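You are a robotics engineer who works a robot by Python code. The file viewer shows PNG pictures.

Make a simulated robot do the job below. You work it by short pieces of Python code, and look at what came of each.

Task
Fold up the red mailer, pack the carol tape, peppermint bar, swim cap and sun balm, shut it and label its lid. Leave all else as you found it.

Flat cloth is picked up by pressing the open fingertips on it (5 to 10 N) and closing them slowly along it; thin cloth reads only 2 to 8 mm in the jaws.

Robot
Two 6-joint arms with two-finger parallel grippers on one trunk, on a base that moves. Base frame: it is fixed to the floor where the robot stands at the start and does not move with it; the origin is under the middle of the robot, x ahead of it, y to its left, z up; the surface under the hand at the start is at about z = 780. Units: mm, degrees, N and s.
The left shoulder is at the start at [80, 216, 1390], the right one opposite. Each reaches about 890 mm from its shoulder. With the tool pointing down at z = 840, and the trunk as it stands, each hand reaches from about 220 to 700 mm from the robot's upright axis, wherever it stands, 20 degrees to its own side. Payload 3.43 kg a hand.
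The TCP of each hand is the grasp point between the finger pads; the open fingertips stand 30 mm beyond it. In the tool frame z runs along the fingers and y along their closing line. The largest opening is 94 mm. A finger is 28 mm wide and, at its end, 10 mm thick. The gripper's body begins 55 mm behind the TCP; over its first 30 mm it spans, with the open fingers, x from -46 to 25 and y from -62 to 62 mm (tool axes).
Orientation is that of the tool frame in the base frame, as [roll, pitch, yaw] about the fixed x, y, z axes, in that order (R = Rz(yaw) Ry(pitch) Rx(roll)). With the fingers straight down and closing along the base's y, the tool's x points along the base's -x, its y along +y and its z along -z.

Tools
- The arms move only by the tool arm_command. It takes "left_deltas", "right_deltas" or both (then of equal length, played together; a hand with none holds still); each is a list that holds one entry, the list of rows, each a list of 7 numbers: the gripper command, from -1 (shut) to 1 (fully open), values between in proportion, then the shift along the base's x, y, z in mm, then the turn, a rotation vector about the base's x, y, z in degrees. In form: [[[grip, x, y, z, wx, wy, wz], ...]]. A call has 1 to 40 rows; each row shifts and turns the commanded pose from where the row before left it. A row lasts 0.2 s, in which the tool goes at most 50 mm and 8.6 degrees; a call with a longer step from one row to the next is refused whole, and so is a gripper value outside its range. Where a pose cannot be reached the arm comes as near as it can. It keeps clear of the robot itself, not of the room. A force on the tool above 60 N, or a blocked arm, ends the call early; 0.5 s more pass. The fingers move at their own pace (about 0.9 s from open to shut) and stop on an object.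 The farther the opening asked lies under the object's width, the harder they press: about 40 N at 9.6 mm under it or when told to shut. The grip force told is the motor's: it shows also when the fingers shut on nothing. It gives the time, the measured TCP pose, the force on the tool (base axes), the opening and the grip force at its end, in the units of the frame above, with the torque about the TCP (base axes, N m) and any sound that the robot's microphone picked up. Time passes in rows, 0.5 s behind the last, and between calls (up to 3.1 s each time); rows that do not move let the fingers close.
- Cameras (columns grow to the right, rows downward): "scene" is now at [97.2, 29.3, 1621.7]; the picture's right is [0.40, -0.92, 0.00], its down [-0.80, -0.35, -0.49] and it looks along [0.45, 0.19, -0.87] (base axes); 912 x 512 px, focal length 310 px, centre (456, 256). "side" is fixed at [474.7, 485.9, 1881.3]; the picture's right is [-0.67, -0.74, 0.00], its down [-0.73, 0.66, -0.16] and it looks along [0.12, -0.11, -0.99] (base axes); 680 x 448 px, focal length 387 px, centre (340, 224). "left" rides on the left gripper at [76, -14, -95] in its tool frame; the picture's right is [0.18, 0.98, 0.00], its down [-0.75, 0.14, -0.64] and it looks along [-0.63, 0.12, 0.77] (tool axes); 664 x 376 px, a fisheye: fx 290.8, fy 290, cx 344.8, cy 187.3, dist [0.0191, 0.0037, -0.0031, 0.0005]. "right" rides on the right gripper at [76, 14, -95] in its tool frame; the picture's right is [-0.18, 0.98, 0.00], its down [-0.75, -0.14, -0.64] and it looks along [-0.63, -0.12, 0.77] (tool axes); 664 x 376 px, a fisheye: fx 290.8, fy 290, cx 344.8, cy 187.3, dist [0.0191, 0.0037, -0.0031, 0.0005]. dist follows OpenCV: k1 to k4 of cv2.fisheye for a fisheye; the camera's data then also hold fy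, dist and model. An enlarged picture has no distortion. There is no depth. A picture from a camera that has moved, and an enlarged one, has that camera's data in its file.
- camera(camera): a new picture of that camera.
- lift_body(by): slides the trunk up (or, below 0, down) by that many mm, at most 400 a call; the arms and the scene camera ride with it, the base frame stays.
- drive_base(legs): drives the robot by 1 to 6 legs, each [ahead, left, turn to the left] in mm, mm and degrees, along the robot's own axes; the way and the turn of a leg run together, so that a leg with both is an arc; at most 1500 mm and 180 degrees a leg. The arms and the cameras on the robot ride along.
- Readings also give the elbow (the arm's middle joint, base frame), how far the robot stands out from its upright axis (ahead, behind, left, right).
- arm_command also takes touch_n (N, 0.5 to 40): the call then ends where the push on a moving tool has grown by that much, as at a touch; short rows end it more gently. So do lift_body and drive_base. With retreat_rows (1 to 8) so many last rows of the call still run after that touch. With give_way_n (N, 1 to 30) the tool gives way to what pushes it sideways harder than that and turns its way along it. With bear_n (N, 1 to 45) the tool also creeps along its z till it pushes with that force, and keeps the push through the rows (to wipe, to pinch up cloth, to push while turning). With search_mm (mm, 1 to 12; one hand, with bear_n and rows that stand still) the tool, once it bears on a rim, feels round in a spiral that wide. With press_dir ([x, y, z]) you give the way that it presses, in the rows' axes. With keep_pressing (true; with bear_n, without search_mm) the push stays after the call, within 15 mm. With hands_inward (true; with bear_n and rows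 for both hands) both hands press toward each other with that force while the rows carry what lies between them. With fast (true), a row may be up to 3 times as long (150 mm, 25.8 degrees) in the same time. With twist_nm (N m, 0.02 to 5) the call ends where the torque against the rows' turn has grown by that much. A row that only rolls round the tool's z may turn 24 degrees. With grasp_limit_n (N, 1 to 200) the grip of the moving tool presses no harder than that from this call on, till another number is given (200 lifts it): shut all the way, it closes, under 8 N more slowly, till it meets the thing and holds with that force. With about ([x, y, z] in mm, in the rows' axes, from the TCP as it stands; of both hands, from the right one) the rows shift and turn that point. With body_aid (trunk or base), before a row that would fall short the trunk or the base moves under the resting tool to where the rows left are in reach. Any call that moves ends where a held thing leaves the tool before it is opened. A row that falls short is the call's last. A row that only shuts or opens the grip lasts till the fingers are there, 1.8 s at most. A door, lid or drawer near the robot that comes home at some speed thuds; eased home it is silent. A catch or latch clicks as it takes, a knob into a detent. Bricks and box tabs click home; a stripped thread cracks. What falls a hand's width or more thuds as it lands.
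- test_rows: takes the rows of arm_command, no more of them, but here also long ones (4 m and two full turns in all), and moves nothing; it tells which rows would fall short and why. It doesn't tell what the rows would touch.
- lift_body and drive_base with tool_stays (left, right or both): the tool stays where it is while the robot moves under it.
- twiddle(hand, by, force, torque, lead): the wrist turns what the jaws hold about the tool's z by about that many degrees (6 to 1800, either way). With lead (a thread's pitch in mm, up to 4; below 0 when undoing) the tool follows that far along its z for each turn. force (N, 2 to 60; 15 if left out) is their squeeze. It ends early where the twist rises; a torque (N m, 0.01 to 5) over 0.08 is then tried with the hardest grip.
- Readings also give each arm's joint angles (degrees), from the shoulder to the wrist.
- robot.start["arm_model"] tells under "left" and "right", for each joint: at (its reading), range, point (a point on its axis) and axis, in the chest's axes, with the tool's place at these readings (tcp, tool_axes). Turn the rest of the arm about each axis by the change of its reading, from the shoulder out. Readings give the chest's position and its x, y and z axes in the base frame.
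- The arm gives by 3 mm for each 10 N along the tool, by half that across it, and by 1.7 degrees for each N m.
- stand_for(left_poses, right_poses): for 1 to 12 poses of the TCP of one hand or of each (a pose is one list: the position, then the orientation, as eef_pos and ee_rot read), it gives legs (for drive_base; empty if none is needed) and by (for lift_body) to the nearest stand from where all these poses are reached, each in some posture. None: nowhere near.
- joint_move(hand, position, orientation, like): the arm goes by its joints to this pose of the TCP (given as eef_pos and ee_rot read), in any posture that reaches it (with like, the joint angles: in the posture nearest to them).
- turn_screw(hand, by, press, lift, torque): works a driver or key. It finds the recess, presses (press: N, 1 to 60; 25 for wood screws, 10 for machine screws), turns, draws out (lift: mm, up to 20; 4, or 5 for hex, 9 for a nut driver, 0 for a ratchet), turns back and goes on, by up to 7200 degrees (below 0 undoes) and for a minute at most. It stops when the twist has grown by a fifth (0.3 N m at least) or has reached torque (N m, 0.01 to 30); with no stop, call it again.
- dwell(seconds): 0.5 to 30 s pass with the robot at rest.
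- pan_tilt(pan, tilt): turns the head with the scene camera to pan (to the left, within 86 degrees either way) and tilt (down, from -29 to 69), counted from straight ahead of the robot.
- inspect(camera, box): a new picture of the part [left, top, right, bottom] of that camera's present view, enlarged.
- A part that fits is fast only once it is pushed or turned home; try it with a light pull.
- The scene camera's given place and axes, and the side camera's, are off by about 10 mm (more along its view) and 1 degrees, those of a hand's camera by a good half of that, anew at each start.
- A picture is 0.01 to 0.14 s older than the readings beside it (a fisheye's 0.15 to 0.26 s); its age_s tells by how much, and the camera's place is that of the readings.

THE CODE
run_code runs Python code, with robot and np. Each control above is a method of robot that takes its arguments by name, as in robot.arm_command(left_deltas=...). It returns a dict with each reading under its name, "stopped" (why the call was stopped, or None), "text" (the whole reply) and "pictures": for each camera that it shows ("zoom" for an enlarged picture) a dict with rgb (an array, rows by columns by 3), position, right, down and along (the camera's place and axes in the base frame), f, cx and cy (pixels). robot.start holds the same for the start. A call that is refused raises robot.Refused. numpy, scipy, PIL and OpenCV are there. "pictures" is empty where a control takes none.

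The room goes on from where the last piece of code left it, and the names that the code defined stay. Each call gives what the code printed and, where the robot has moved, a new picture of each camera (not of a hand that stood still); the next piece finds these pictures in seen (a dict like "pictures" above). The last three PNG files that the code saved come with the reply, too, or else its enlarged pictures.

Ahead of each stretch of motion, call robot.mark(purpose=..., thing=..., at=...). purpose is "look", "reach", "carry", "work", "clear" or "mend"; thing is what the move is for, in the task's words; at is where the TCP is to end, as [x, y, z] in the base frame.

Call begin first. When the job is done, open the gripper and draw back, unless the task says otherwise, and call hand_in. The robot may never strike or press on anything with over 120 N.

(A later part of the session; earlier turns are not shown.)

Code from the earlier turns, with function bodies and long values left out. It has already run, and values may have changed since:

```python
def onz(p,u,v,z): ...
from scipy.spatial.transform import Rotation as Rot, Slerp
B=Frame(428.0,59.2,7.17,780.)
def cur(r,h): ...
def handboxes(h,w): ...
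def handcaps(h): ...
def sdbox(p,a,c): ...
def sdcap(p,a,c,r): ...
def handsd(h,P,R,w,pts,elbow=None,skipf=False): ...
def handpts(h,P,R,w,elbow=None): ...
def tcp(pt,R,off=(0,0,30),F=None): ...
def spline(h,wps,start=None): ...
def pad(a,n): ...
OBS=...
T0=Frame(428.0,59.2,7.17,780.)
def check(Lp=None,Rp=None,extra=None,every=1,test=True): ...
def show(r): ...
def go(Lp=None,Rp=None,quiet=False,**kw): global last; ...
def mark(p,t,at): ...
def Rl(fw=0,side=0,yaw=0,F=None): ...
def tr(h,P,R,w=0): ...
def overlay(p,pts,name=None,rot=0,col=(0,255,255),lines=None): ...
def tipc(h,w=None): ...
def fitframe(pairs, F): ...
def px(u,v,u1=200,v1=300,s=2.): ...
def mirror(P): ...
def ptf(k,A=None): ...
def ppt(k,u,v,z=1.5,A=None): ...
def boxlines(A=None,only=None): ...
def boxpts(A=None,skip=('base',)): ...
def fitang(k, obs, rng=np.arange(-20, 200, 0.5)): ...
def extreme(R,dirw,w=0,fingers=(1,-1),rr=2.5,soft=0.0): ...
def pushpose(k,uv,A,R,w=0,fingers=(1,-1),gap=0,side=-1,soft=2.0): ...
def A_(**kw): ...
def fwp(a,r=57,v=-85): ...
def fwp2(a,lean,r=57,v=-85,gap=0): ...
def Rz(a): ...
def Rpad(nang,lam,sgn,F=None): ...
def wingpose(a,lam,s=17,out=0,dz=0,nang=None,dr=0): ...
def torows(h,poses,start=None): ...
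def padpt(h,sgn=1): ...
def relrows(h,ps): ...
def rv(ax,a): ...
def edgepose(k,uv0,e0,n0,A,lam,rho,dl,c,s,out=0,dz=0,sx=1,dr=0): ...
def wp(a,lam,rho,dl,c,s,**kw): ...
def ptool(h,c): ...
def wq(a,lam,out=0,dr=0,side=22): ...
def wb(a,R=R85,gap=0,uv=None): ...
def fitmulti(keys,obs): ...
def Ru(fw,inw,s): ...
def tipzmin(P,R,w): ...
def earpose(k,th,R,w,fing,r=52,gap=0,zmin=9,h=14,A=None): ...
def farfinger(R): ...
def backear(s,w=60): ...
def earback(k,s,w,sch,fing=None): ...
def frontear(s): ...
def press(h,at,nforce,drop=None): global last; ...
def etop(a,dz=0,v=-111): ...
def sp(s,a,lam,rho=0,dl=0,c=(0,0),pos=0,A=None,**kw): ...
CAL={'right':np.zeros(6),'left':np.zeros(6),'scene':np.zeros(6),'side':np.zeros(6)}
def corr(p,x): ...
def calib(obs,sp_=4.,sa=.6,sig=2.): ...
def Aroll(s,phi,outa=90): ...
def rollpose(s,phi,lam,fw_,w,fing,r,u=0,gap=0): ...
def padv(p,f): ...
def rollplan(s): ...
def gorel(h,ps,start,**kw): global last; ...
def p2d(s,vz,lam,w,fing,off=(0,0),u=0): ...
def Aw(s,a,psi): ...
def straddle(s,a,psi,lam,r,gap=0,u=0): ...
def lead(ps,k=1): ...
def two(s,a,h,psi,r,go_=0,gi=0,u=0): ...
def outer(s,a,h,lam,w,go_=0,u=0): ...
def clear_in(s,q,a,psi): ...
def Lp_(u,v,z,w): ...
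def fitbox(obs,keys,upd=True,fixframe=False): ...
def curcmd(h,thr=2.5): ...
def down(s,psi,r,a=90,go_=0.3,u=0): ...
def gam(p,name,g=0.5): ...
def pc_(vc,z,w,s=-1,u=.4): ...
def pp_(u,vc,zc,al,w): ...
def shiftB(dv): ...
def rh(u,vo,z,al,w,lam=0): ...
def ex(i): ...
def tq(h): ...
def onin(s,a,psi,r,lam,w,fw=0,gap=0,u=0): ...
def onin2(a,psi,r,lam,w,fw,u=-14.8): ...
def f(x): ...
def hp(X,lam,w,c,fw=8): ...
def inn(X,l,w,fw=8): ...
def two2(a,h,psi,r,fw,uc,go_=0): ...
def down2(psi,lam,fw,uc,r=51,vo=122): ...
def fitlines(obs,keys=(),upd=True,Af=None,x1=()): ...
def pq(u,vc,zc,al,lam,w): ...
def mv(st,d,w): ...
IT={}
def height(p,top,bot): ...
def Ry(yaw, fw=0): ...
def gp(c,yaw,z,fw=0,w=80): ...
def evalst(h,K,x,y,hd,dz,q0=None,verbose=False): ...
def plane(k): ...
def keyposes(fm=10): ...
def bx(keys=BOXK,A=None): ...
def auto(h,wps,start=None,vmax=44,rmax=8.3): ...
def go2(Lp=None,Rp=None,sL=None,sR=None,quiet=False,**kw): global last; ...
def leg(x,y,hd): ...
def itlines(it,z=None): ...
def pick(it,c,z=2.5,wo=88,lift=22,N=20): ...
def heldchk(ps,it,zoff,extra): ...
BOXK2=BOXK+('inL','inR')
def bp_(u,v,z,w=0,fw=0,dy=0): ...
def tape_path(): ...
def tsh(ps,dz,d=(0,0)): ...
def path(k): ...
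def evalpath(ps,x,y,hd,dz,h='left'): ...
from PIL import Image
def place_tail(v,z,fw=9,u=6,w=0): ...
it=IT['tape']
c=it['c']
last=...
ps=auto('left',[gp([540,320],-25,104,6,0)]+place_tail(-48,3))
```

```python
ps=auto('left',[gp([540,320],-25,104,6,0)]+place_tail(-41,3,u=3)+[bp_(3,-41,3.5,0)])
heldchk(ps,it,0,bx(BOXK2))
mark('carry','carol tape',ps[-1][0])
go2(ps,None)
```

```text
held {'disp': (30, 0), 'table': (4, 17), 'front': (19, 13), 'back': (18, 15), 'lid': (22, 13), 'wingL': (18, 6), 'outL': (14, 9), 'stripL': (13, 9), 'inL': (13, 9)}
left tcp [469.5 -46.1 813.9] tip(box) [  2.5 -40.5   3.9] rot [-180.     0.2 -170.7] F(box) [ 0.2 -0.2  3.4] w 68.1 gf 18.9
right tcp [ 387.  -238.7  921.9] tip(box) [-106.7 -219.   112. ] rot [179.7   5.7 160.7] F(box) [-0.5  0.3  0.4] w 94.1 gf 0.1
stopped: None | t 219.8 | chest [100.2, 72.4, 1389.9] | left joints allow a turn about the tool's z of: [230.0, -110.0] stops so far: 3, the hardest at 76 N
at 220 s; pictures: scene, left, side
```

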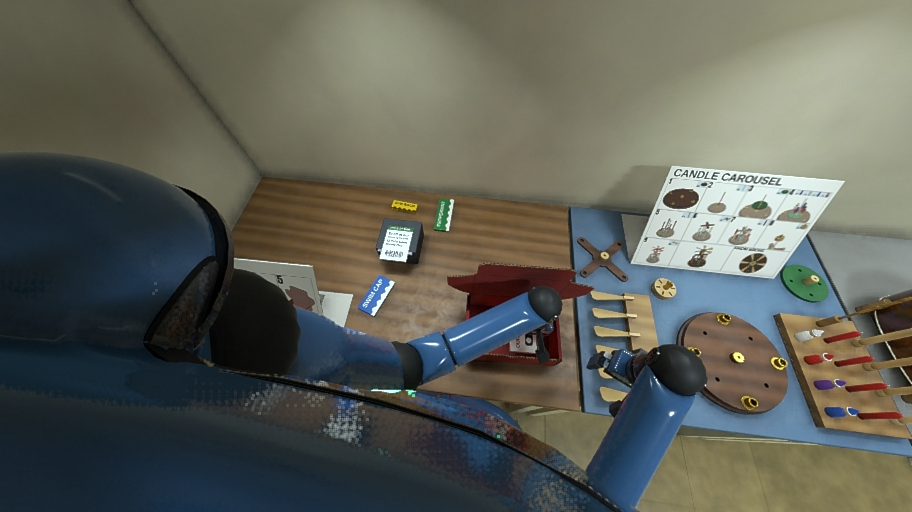

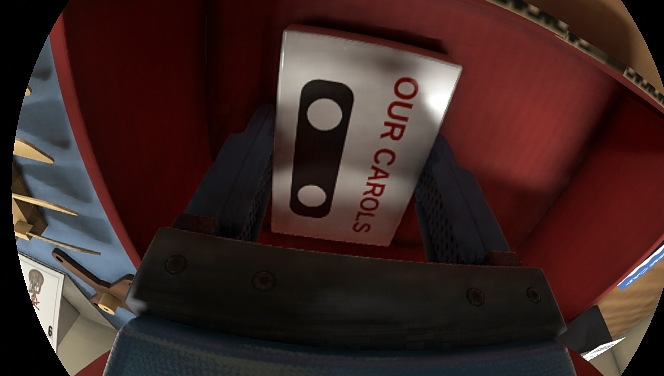

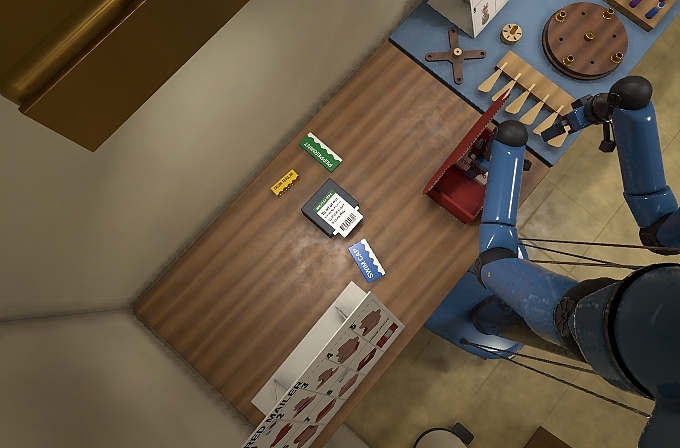

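```python
it=IT['mint']; ax=Rot.from_euler('z',it['yaw'],degrees=True).apply([1,0,0])
cm=it['c']-6*ax
for fw in (3,5,7):
    print(fw,evalpath([gp(cm,it['yaw'],2,fw,70)],*last['robot x, y, heading'],0))
def leave(v,z,w,u=3,w2=None,fw0=0):
    return [bp_(u,v,z+25,w,fw0),bp_(u-2,v+6,72,w,max(5,fw0)),bp_(-2,max(v+55,20),94,w,9),bp_(0,180,96,w2 or w,9,-3)]
s0=bp_(3,-41,3.5,77)
ps=[s0]+auto('left',leave(-41,3,77)+[gp([480,240],7,96,8,74),gp([600,235],7,96,6,72),gp([730,250],6,88,5,72),gp(cm,it['yaw'],32,5,72)],start=s0)
check(ps,None,extra=bx(BOXK2))
```

```text
3 err 0 elbow 419 pitch -68 q4 27 card 154
5 err 0 elbow 405 pitch -70 q4 34 card 140
7 err 0 elbow 393 pitch -70 q4 39 card 132
left n 21 ikerr 0.0 qmin [ -43.   -23.3    0.    45.6   -8.3 -107.     6.8] qmax [ 10.4  37.2   0.  132.2   0.  -77.8  61.8] dq 14.6 step 47.3 2.5
   {'disp': (15, 17), 'table': (4, 0), 'front': (39, 0), 'back': (36, 0), 'lid': (20, 1), 'flap': (14, 1), 'wingL': (6, 12), 'outL': (24, 6), 'outR': (18, 0), 'stripL': (20, 6), 'stripR': (12, 0), 'inL': (20, 6), 'inR': (12, 0)}
   hands apart 71 at 2
    every row is in reach
at 220 s; pictures: scene, side
```

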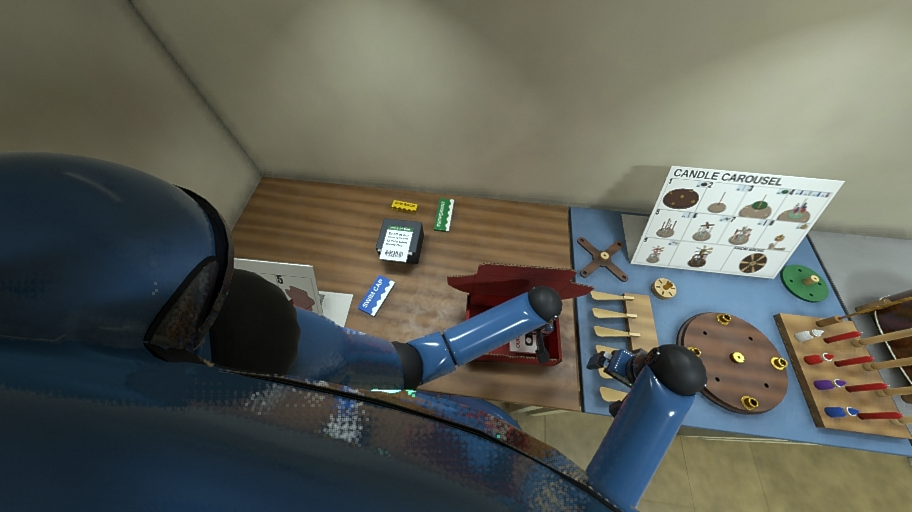

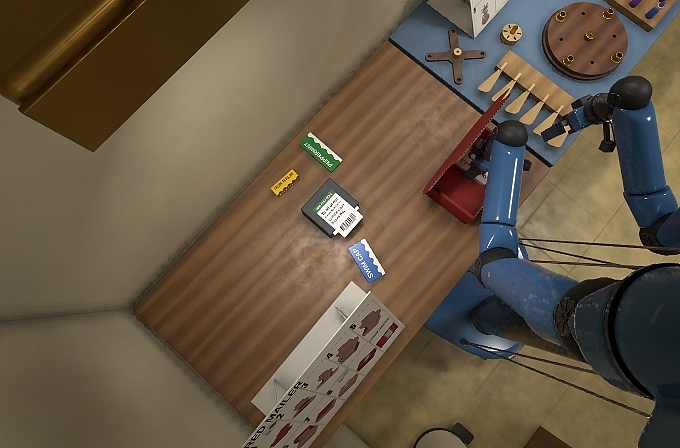

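```python
p1=[s0]+auto('left',leave(-41,3,77)[:2],start=s0)
ps=[s0]+auto('left',leave(-41,3,77)+[gp([480,258],7,98,8,74),gp([600,266],7,98,6,74),gp([740,262],6,92,4,74),gp(cm,it['yaw'],32,3,74)],start=s0)
check(ps,None,extra=bx(BOXK2))
```

```text
left n 22 ikerr 0.0 qmin [ -43.   -24.5    0.    41.2   -8.3 -107.     6.6] qmax [ 10.5  39.6   0.  133.1   0.  -77.9  61.8] dq 18.2 step 48.8 2.5
   {'disp': (19, 19), 'table': (4, 0), 'front': (39, 0), 'back': (36, 0), 'lid': (20, 1), 'flap': (14, 1), 'wingL': (27, 11), 'outL': (24, 6), 'outR': (18, 0), 'stripL': (20, 6), 'stripR': (12, 0), 'inL': (20, 6), 'inR': (12, 0)}
   hands apart 71 at 2
    every row is in reach
at 220 s; pictures: scene, side
```

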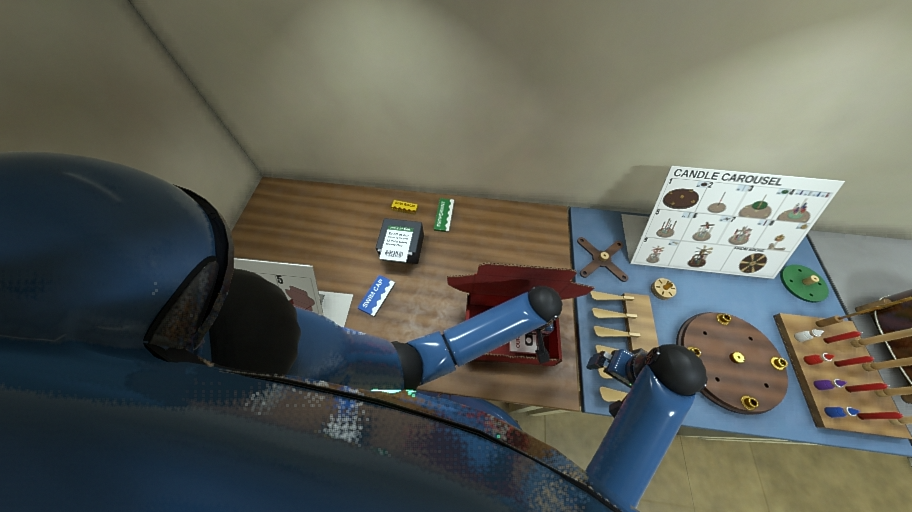

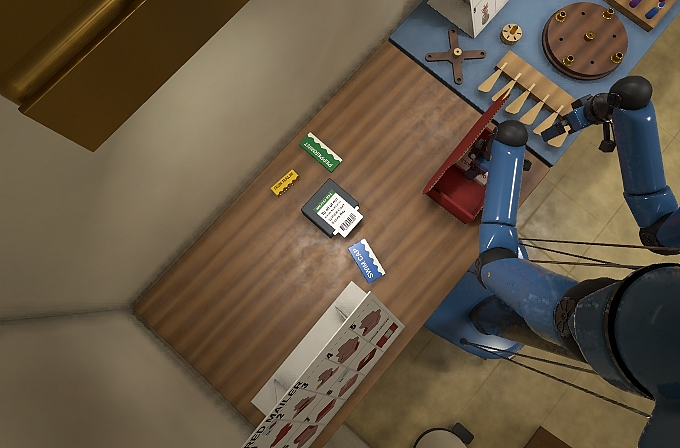

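```python
mark('clear','carol tape',s0[0])
go2([s0],None,sL=s0,quiet=True); print(last['left_grip_width'],last['left_ft_force'])
mark('reach','peppermint bar',gp(cm,it['yaw'],2,3)[0])
go2(ps[1:],None,sL=s0)
pl=robot.camera(camera='left')['pictures']['left']
pl2=corr(pl,CAL['left'])
im=overlay(pl2,[],None,lines=itlines(it)); Image.fromarray(im).resize((1328,752)).save('a.png')
```

```text
77.2 [0.1, 0.5, 2.5]
left tcp [798.1 269.1 844.4] tip(box) [377.9 219.1  34.4] rot [ 179.9    2.9 -173.8] F(box) [-0.1  1.  -0.7] w 74.3 gf 0.2
right tcp [ 386.3 -239.4  922.4] tip(box) [-107.5 -219.6  112.5] rot [179.7   5.7 160.7] F(box) [-0.8  0.2  0.1] w 94.1 gf 0.0
stopped: None | t 225.3 | chest [99.0, 72.5, 1391.7] | left joints allow a turn about the tool's z of: [170.0, -160.0] stops so far: 3, the hardest at 76 N
at 225 s; pictures: scene, left, side, a.png
```

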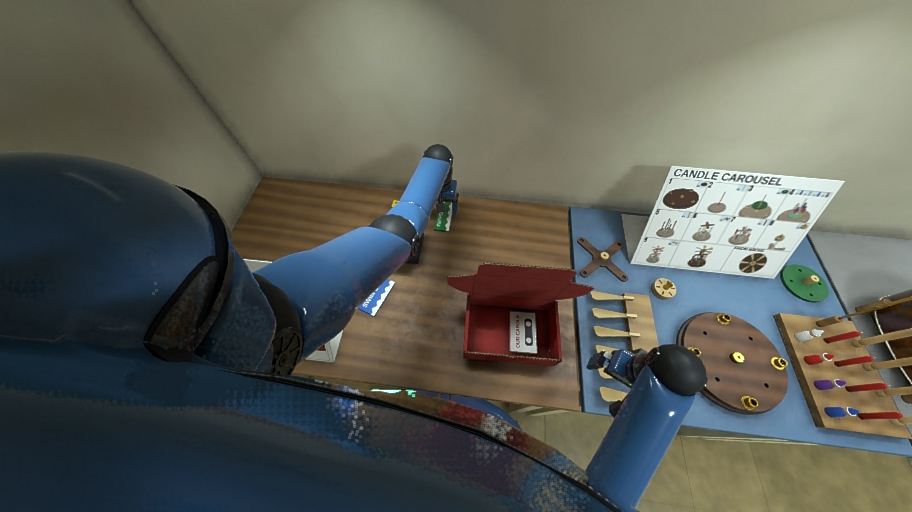

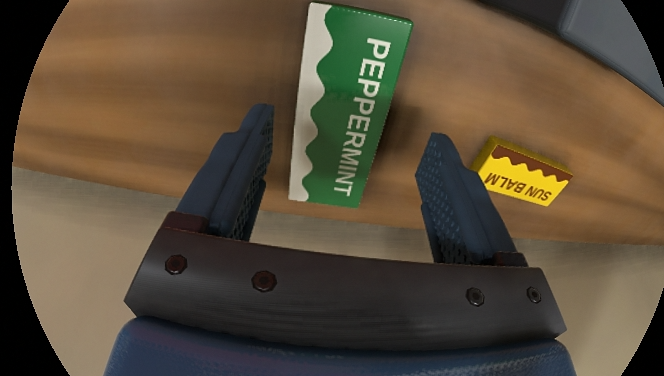

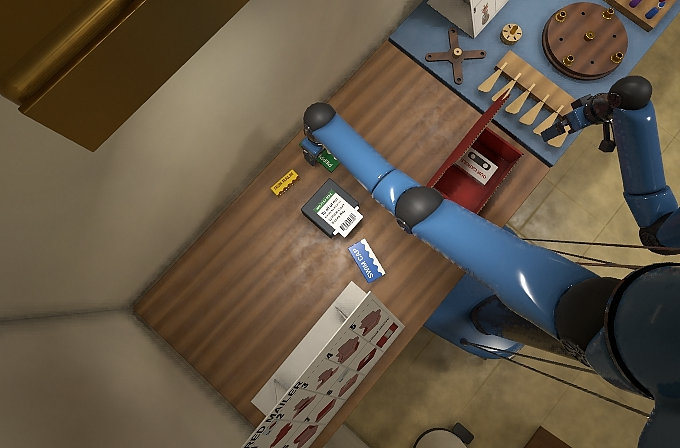

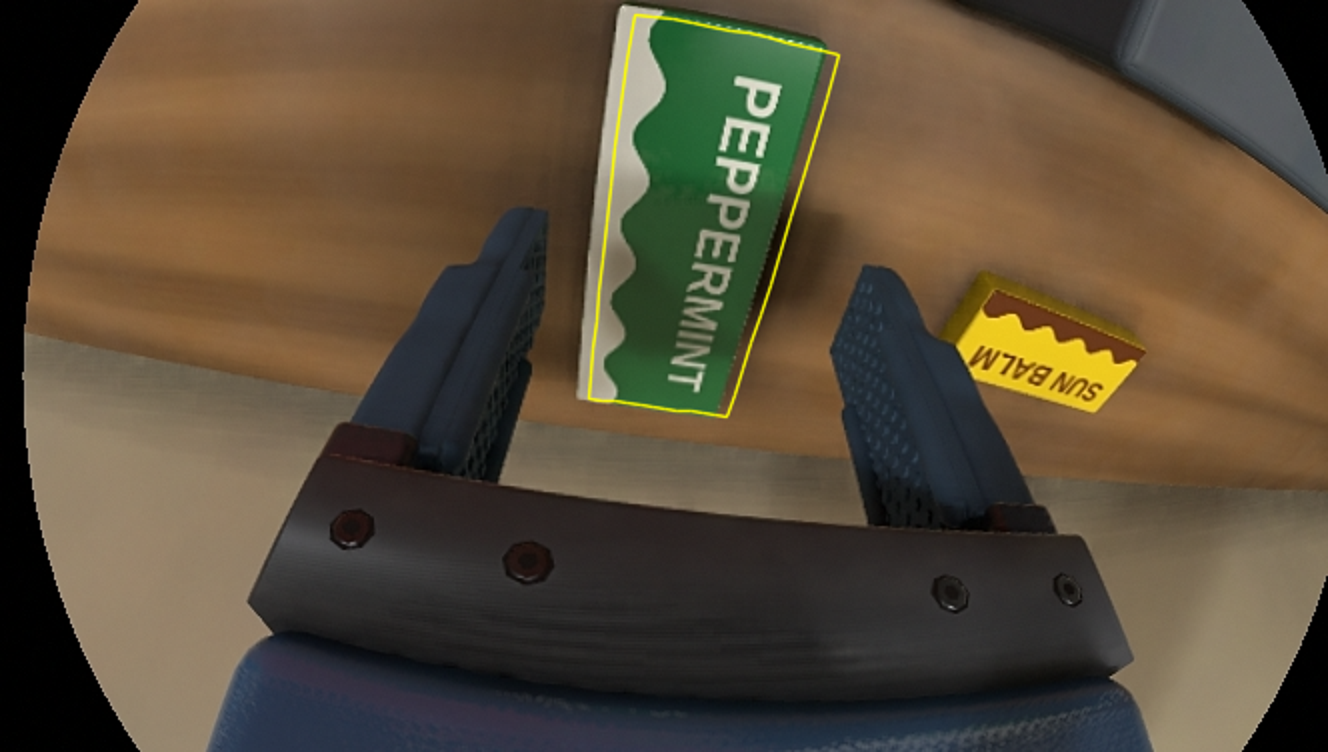

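```python
X=np.array([onz(pl2,a,b,790) for a,b in ((310,2.5),(412,25),(360,208),(289,200))]); print(X.round(1),X.mean(0))
Xb=np.array([onz(pl2,a,b,792) for a,b in ((497,145),(572.5,176),(549,206))]); print(Xb.round(1),(Xb[0]+Xb[2])/2)
d=(X[2]+X[3]-X[0]-X[1]); print(np.degrees(np.arctan2(d[1],d[0])),np.linalg.norm(d)/2)
it['c']=np.r_[X.mean(0)[:2],it['c'][2]]; cm=it['c']-6*ax
ps=[gp(cm,it['yaw'],zz,3,w) for zz,w in ((17,74),(6,74),(1.5,74),(1.5,0))]
go2(ps,None,grasp_limit_n=18)
print(T0.b(cur(last,'left')[0]+cur(last,'left')[1]@[0,0,30]))
```

```text
[[742.6 230.8 790. ]
 [738.7 280.3 790. ]
 [866.7 295.6 790. ]
 [873.6 244.6 790. ]] [805.4 262.8 790. ]
[[785.5 361.4 792. ]
 [785.4 447.7 792. ]
 [819.7 450.6 792. ]] [802.6 406.  792. ]
6.427349379771564 130.33430602140572
left tcp [799.  259.7 810.4] tip(box) [377.4 209.6   0.4] rot [ 180.     2.9 -174.1] F(box) [-0.3  0.4  0.5] w 49.2 gf 15.2
right tcp [ 386.7 -239.5  922.3] tip(box) [-107.2 -219.7  112.4] rot [179.7   5.6 160.7] F(box) [-0.7  0.4  0.1] w 94.1 gf 0.1
stopped: None | t 228.1 | chest [99.5, 72.5, 1391.7] | left joints allow a turn about the tool's z of: [180.0, -160.0] stops so far: 3, the hardest at 76 N
[394.6 152.6   0.4]
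at 228 s; pictures: scene, left, side
```

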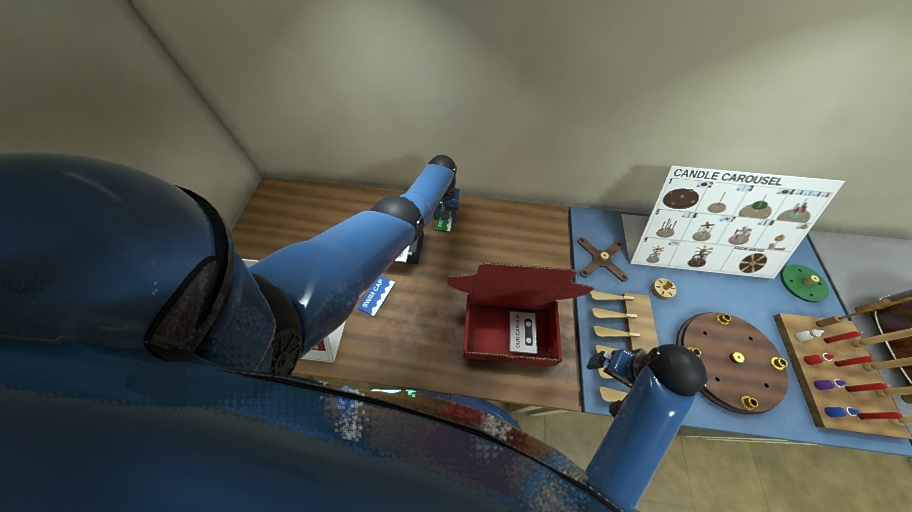

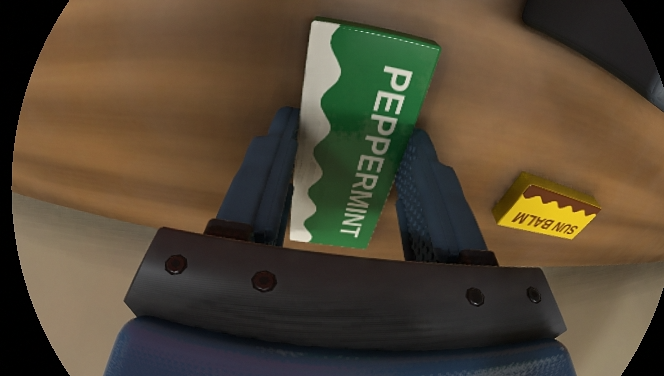

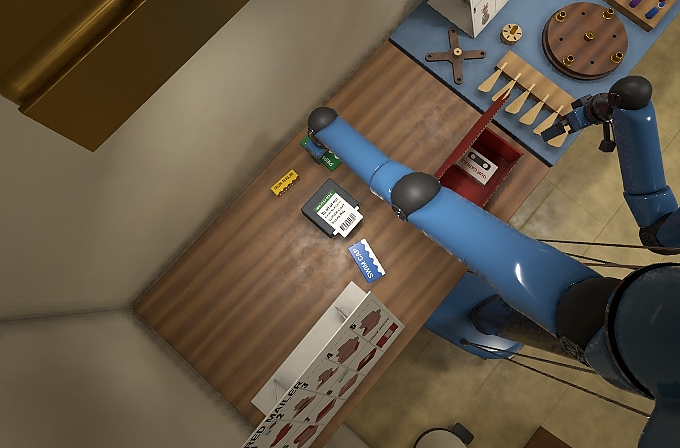

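```python
def heldpts(it,P,R,c=None):
    c=it['c'] if c is None else c
    Rz=Rot.from_euler('z',it['yaw'],degrees=True).as_matrix()
    Q=np.array([[x*it['L']/2,y*it['W']/2,z*it['H']] for x in np.linspace(-1,1,15) for y in np.linspace(-1,1,7) for z in (0,1)])@Rz.T+[c[0],c[1],780]
    return (Q-P)@R
from scipy.spatial import cKDTree
def held2(ps,Q,extra):
    res={}; tr={k:cKDTree(v) for k,v in extra.items()}
    for i,(P,R,w) in enumerate(ps):
        X=Q@R.T+P
        for k,(a,c) in OBS.items():
            d=sdbox(T0.b(X),np.array(a),np.array(c)).min()
            if k not in res or d<res[k][0]: res[k]=(round(d),i)
        for k,t in tr.items():
            d=t.query(X)[0].min()
            if k not in res or d<res[k][0]: res[k]=(round(d),i)
    print('  held',{k:v for k,v in res.items() if v[0]<30})
it['L']=130; QH=heldpts(it,*cur(last,'left'))
ps=auto('left',[gp(cm+[-2,0,0],it['yaw'],42,3,0),gp([765,258],6,98,4,0),gp([600,266],7,102,6,0),gp([470,258],7,100,7,0),bp_(-12,180,98,0,8,-3),bp_(-10,75,96,0,7),bp_(-7,44,88,0,5)])
check(ps,None,extra=bx(BOXK2)); held2(ps,QH,bx(BOXK2))
```

```text
left n 17 ikerr 0.0 qmin [ -37.7  -25.6    0.    44.3   -6.1 -107.6    7. ] qmax [ 10.1  38.7   0.  133.8  -0.4 -80.1  56.3] dq 14.9 step 48.1 2.0
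   {'disp': (30, 6), 'lid': (38, 16), 'flap': (39, 16), 'wingL': (30, 8), 'outL': (23, 14), 'stripL': (21, 14), 'inL': (21, 14)}
   hands apart 146 at 16
    every row is in reach
  held {'disp': (18, 1), 'front': (15, 16), 'back': (20, 16), 'lid': (11, 16), 'wingL': (15, 15), 'outL': (20, 14), 'stripL': (18, 14), 'inL': (18, 14)}
at 228 s; pictures: scene, side
```

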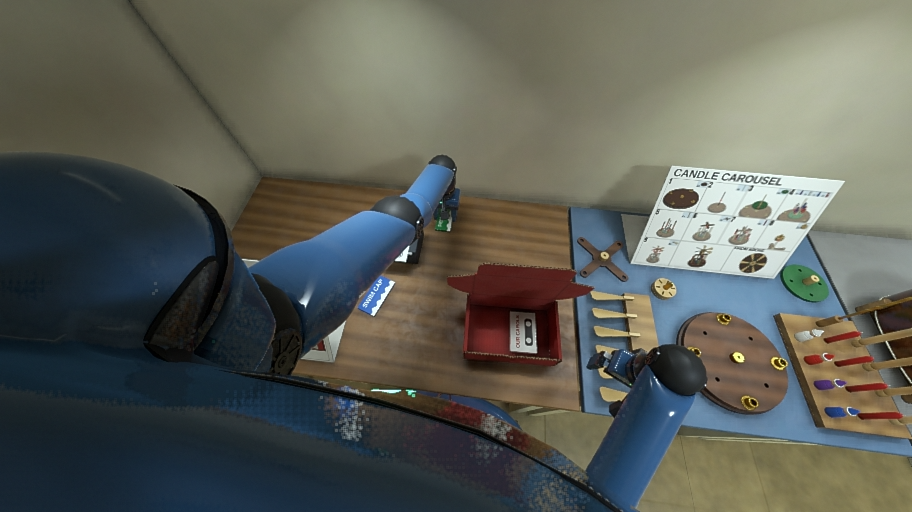

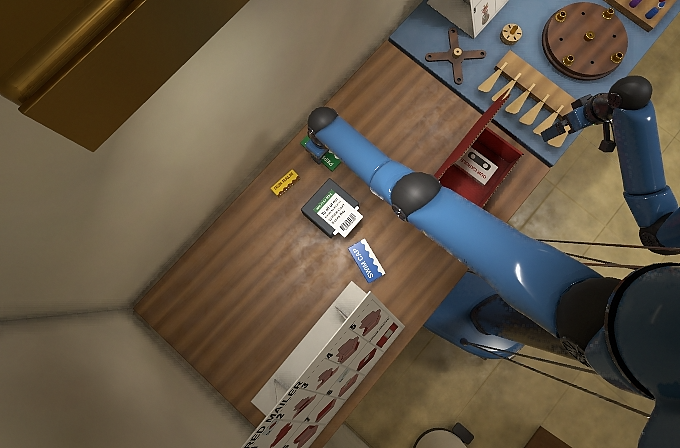

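```python
mark('carry','peppermint bar',bp_(-6,42,3,0,3)[0])
go2(ps,None)
pl=robot.camera(camera='left')['pictures']['left']; pl2=corr(pl,CAL['left'])
P,R=cur(last,'left'); X=QH@R.T+P; print(B.b(X).min(0),B.b(X).max(0))
top=QH[[1,13,-1,-13]]@R.T+P
im=overlay(pl2,[],None,lines=boxlines(only=('front','back','inL','inR','stripL'))+list(zip(top,np.roll(top,1,0)))); im=(255*(im/255)**.7).astype(np.uint8); Image.fromarray(im).resize((1328,752)).save('a.png')
```

```text
left tcp [440.   34.7 898.9] tip(box) [-11.4  43.9  89. ] rot [-179.9    5.1 -170.7] F(box) [-0.4  0.1 -1.3] w 49.2 gf 15.7
right tcp [ 386.6 -239.2  922.4] tip(box) [-107.2 -219.5  112.5] rot [179.8   5.7 160.7] F(box) [-0.   1.2 -0.1] w 94.1 gf 0.0
stopped: None | t 232.2 | chest [99.4, 72.9, 1391.7] | left joints allow a turn about the tool's z of: [230.0, -110.0] stops so far: 3, the hardest at 76 N
[-71.8  20.8  86.2] [ 58.9  71.9 101.2]
at 232 s; pictures: scene, left, side, a.png
```

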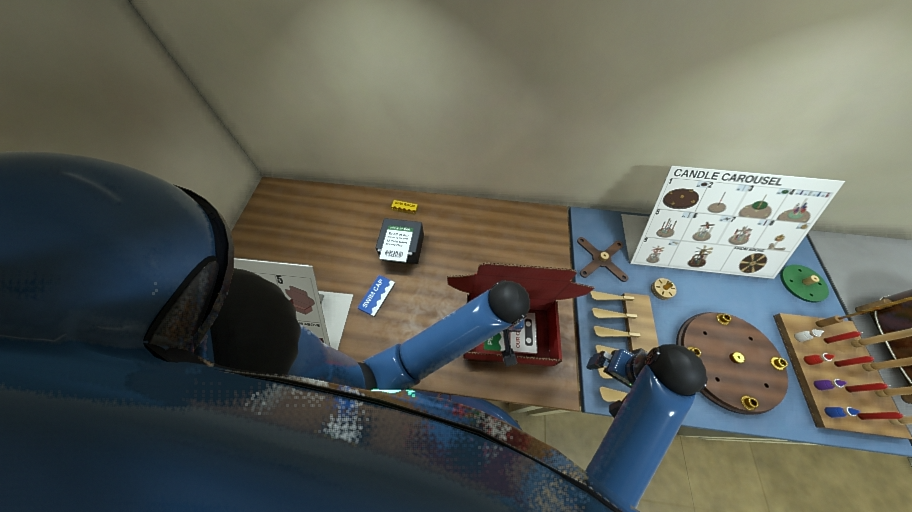

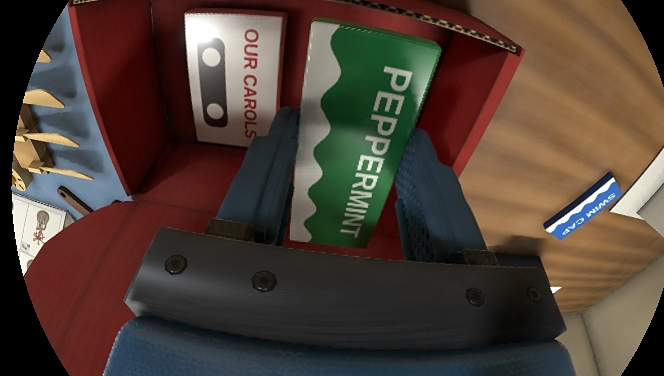

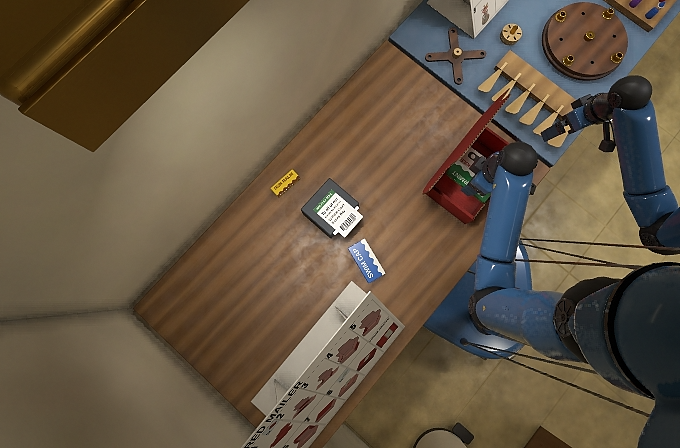

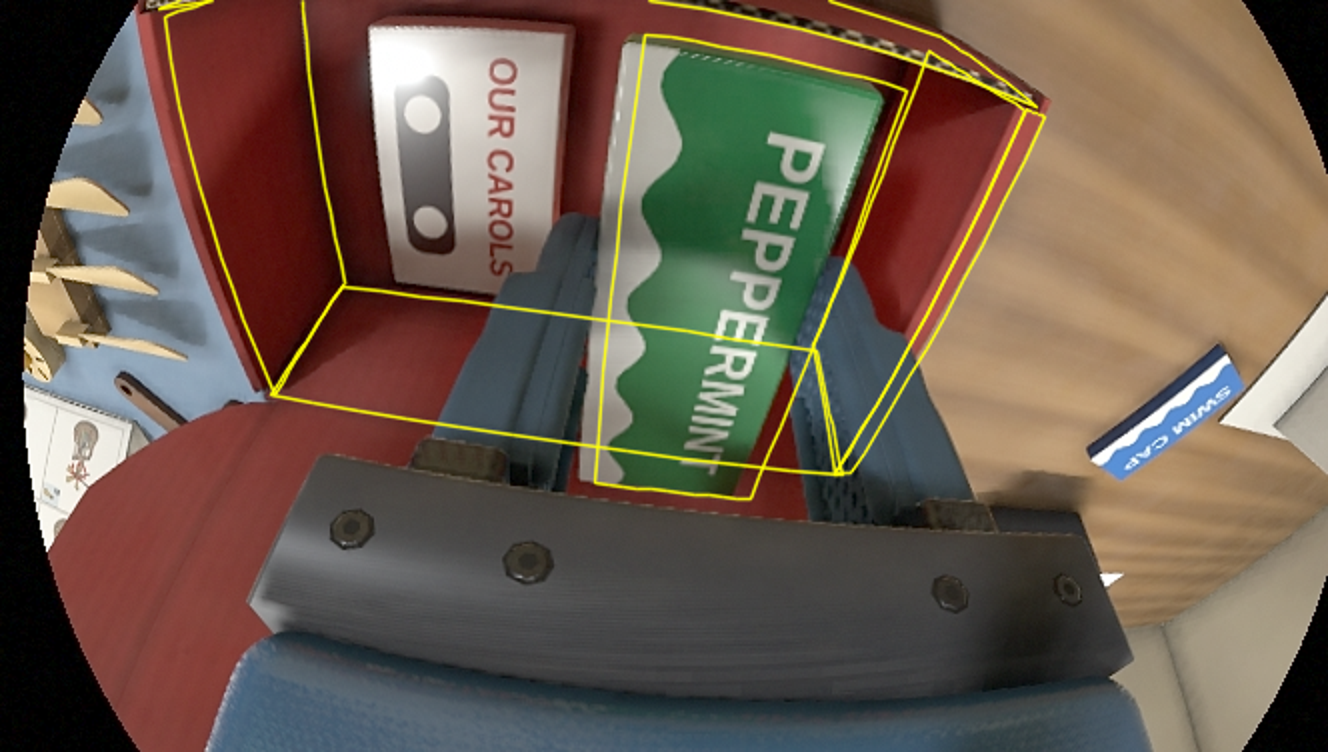

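```python
ps=auto('left',[bp_(-4.5,43,72,0,4),bp_(-4.3,42,22,0,3),bp_(-4.3,42,7,0,3),bp_(-4.3,42,3,0,3)])
X=QH@ps[-1][1].T+ps[-1][0]; print(B.b(X).min(0),B.b(X).max(0))
mark('carry','peppermint bar',ps[-1][0])
go2(ps,None); sE=ps[-1]
```

```text
[-64.2  19.2   3.2] [65.9 69.7 13.3]
left tcp [450.8  34.2 814.9] tip(box) [-1.9 41.8  4.9] rot [ 179.8    3.  -171.1] F(box) [ 0.  -1.  -0.1] w 49.2 gf 15.4
right tcp [ 386.8 -239.4  922.3] tip(box) [-107.1 -219.7  112.4] rot [179.8   5.6 160.7] F(box) [ 0.5 -0.2  0.4] w 94.1 gf 0.1
stopped: None | t 233.6 | chest [100.6, 71.4, 1390.8] | left joints allow a turn about the tool's z of: [220.0, -110.0] stops so far: 3, the hardest at 76 N
at 234 s; pictures: scene, left, side
```

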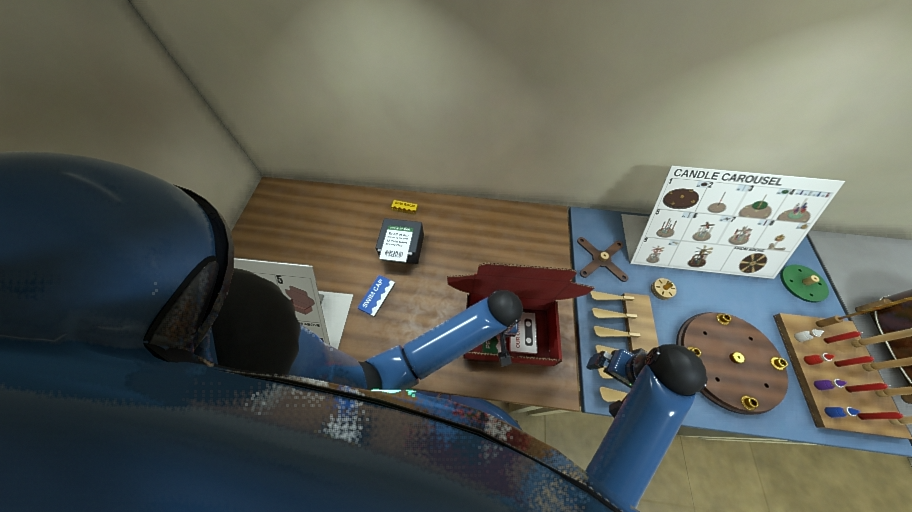

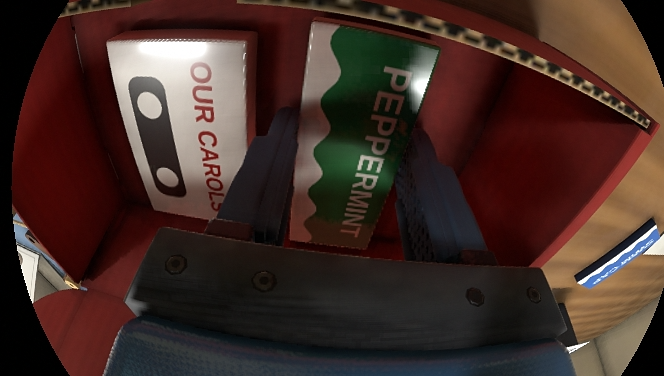

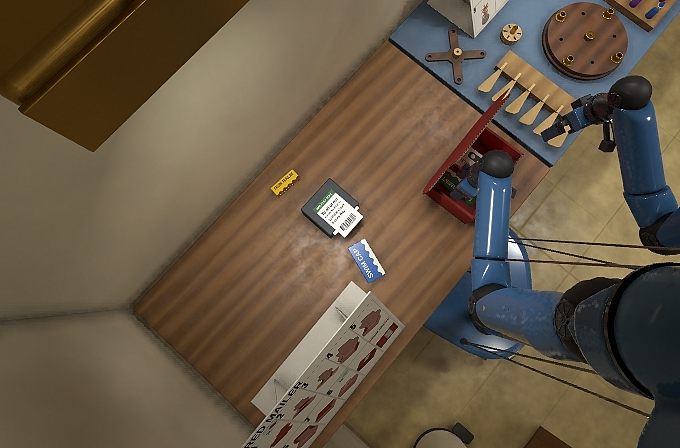

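```python
it=IT['cap']; P,R=cur(last,'left'); sA=(P,R,0); sB=(P-[0,0,1.5],R,0); s0=(sB[0],R,60)
ps=auto('left',[bp_(-2,42,28,60,3),bp_(-2,50,76,62,6),bp_(-2,92,96,66,8),bp_(0,180,94,70,8,-5),gp([462,300],-7,74,4,72),gp(it['c']+[-1,-2,0],it['yaw'],32,0,72)],start=s0)
check([sB,s0]+ps,None,extra=bx(BOXK2))
check([gp(it['c'],it['yaw'],1,0,72)],None,test=False)
```

```text
left n 17 ikerr 0.0 qmin [ -37.   -24.3    0.   100.4   -6.7 -106.6  -35.1] qmax [ 34.4  -5.3   0.  132.    1.1 -93.6  55.7] dq 12.8 step 37.6 2.9
   {'card': (19, 15), 'table': (3, 1), 'cardmid': (27, 16), 'front': (37, 1), 'lid': (32, 2), 'flap': (31, 2), 'wingL': (32, 10), 'outL': (18, 5), 'stripL': (14, 5), 'inL': (14, 5)}
   hands apart 147 at 2
    every row is in reach
left n 1 ikerr 0.0 qmin [ 34.7 -11.7   0.  106.   -0.  -94.4 -35.3] qmax [ 34.7 -11.7   0.  106.   -0.  -94.4 -35.3] dq 0 step 348.4 20.8
   {'card': (22, 0), 'table': (1, 0), 'cardmid': (25, 0)}
   hands apart 307 at 0
at 234 s; pictures: scene, side
```

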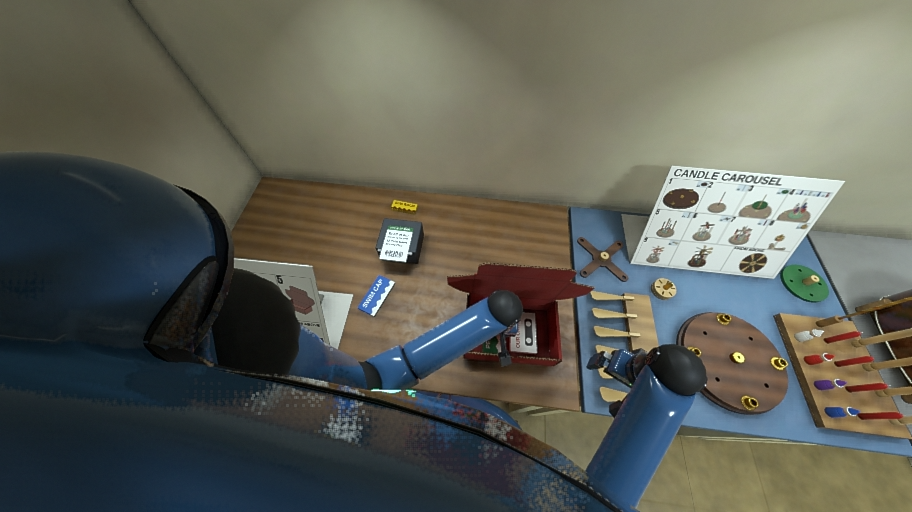

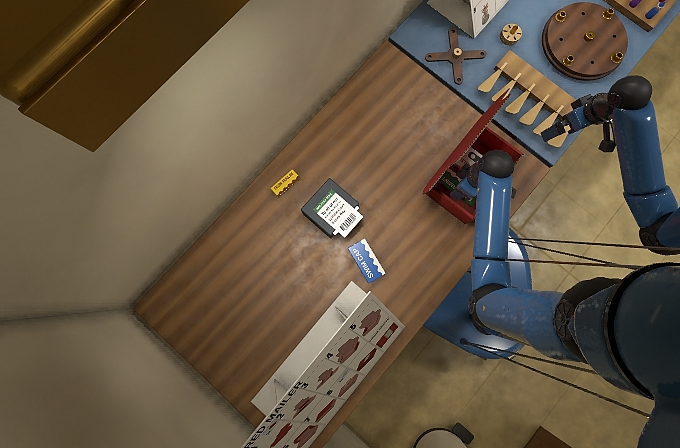

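```python
ps=auto('left',[bp_(-2,42,28,60,3),bp_(-2,46,76,62,6),bp_(-2,84,99,66,8),bp_(0,180,96,70,8,-5),gp([462,298],-7,74,4,72),gp(it['c']+[-1,-3,0],it['yaw'],32,0,72)],start=s0)
mark('clear','peppermint bar',s0[0])
go2([sB,s0],None,sL=sA,quiet=True); print(last['left_grip_width'],last['left_ft_force'])
mark('reach','swim cap',gp(it['c'],it['yaw'],1)[0])
go2(ps,None,sL=s0)
pl=robot.camera(camera='left')['pictures']['left']; pl2=corr(pl,CAL['left'])
im=overlay(pl2,[],None,lines=itlines(it)); Image.fromarray(im).resize((1328,752)).save('a.png')
```

```text
60.1 [-0.5, 1.5, 2.5]
left tcp [477.5 379.7 840.6] tip(box) [ 77.2 378.5  30.6] rot [-179.5    0.1  168.5] F(box) [ 0.2  0.1 -0.3] w 71.6 gf 0.1
right tcp [ 387.2 -239.3  921.5] tip(box) [-106.7 -219.7  111.6] rot [179.8   5.6 160.7] F(box) [ 0.6 -0.1 -0.5] w 94.1 gf 0.0
stopped: None | t 237.9 | chest [100.8, 71.6, 1390.8] | left joints allow a turn about the tool's z of: [130.0, -200.0] stops so far: 3, the hardest at 76 N
at 238 s; pictures: scene, left, side, a.png
```

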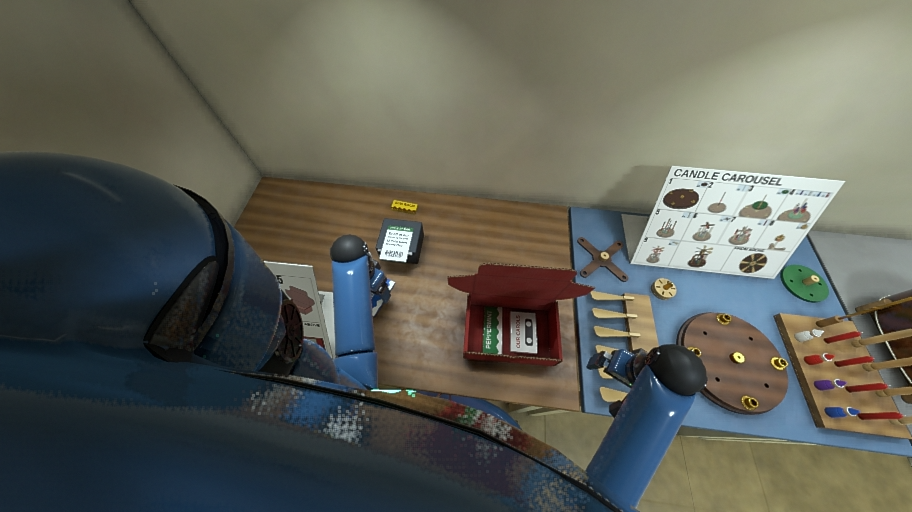

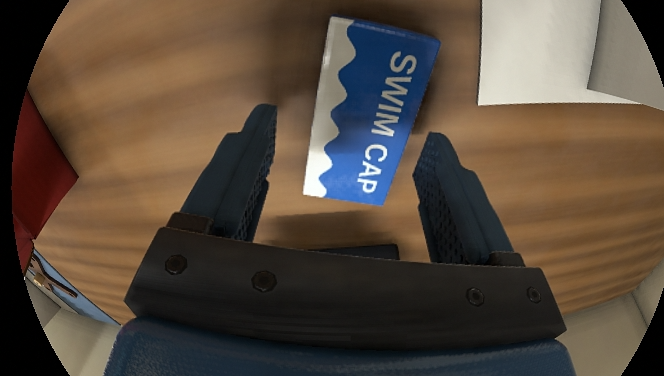

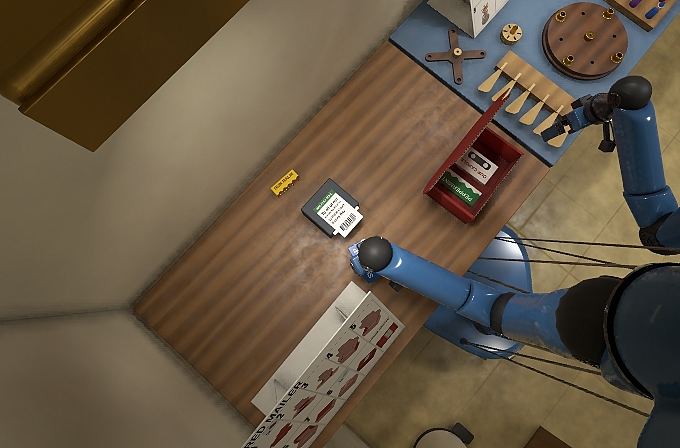

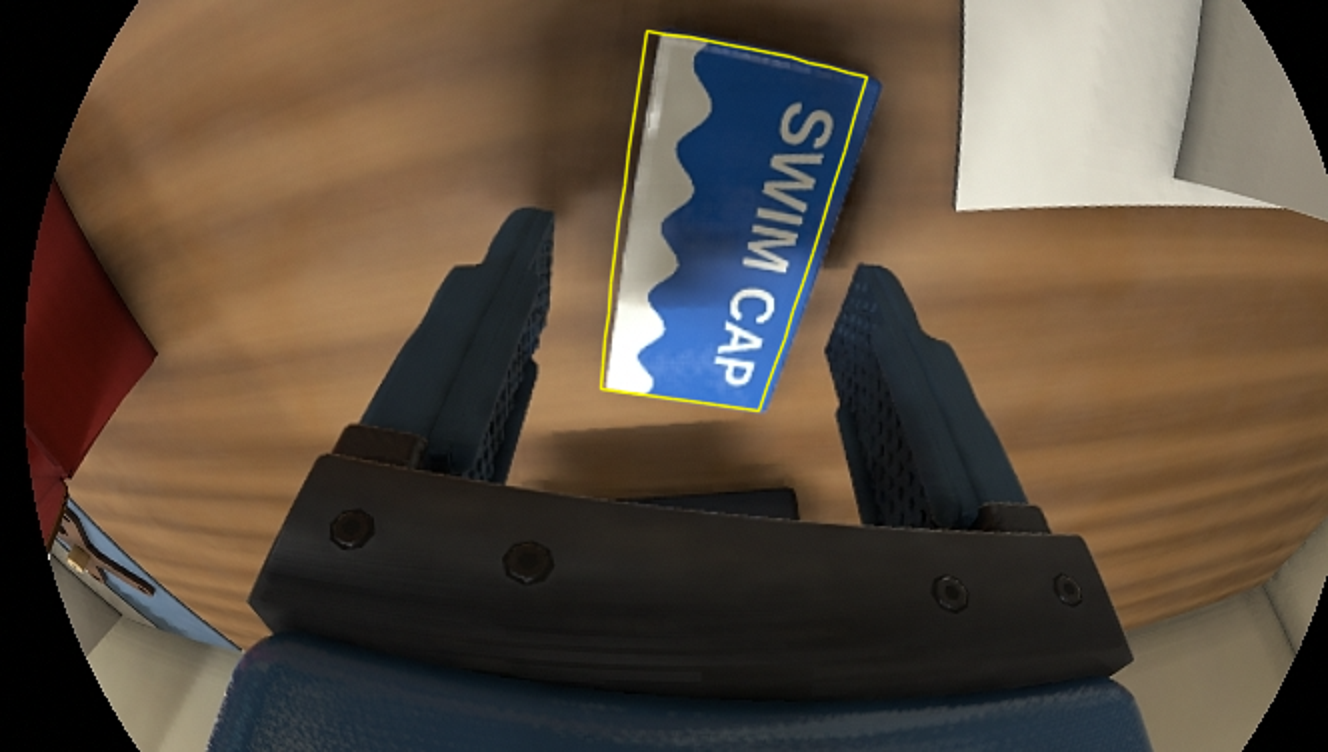

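```python
X=np.array([onz(pl2,a,b,788) for a,b in ((330.5,17),(440.5,41),(383,206),(304,194))]); print(X.round(1),X.mean(0))
d=(X[2]+X[3]-X[0]-X[1]); yw=np.degrees(np.arctan2(d[1],d[0])); print(yw,np.linalg.norm(d)/2)
it['c']=np.r_[X.mean(0)[:2],it['c'][2]]; it['yaw']=(yw+it['yaw'])/2
ps=[gp(it['c'],it['yaw'],zz,0,w) for zz,w in ((16,72),(6,72),(1.2,72),(1.2,0))]
go2(ps,None,grasp_limit_n=18)
print(T0.b(cur(last,'left')[0]+cur(last,'left')[1]@[0,0,30]))
QH=heldpts(it,*cur(last,'left'))
ps=auto('left',[gp(it['c']+[-1,-6,0],it['yaw'],38,0,0),gp([462,300],-7,88,4,0),bp_(-3,180,98,0,8,-5),bp_(-2,15,95,0,9),bp_(0,-35,72,0,6),bp_(3,-39,36,0,1),bp_(3,-39,22,0),bp_(3,-39,17.5,0)])
check(ps,None,extra=bx(BOXK2)); held2(ps,QH,bx(BOXK2))
```

```text
[[418.1 369.4 788. ]
 [429.4 424.2 788. ]
 [541.7 399.6 788. ]
 [529.4 345.7 788. ]] [479.6 384.7 788. ]
-12.211378793189198 114.39412162555304
left tcp [481.2 383.9 811.8] tip(box) [ 81.6 382.4   1.8] rot [179.7   0.1 168. ] F(box) [-0.5 -0.7  0.6] w 55.2 gf 15.8
right tcp [ 387.  -239.5  921.5] tip(box) [-106.9 -219.8  111.6] rot [179.8   5.6 160.7] F(box) [-0.7 -0.1 -0.1] w 94.1 gf 0.0
stopped: None | t 240.4 | chest [100.5, 71.3, 1390.8] | left joints allow a turn about the tool's z of: [130.0, -200.0] stops so far: 3, the hardest at 76 N
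[ 93.4 315.7   1.8]
left n 17 ikerr 0.0 qmin [ -43.6  -24.7    0.    89.2   -8.3 -107.1  -35.1] qmax [ 34.2   6.9   0.  133.3   1.1 -96.1  62.2] dq 12.9 step 45.1 5.0
   {'card': (22, 1), 'table': (18, 16), 'cardmid': (27, 0), 'lid': (20, 16), 'flap': (15, 15), 'wingL': (37, 6), 'outL': (26, 9), 'outR': (35, 16), 'stripL': (22, 9), 'stripR': (30, 16), 'inL': (22, 9), 'inR': (30, 16)}
   hands apart 73 at 14
    every row is in reach
  held {'card': (18, 0), 'disp': (23, 0), 'table': (15, 16), 'front': (15, 13), 'back': (17, 14), 'lid': (20, 13), 'wingL': (24, 9), 'outL': (15, 9), 'stripL': (14, 9), 'inL': (14, 9)}
at 240 s; pictures: scene, left, side
```

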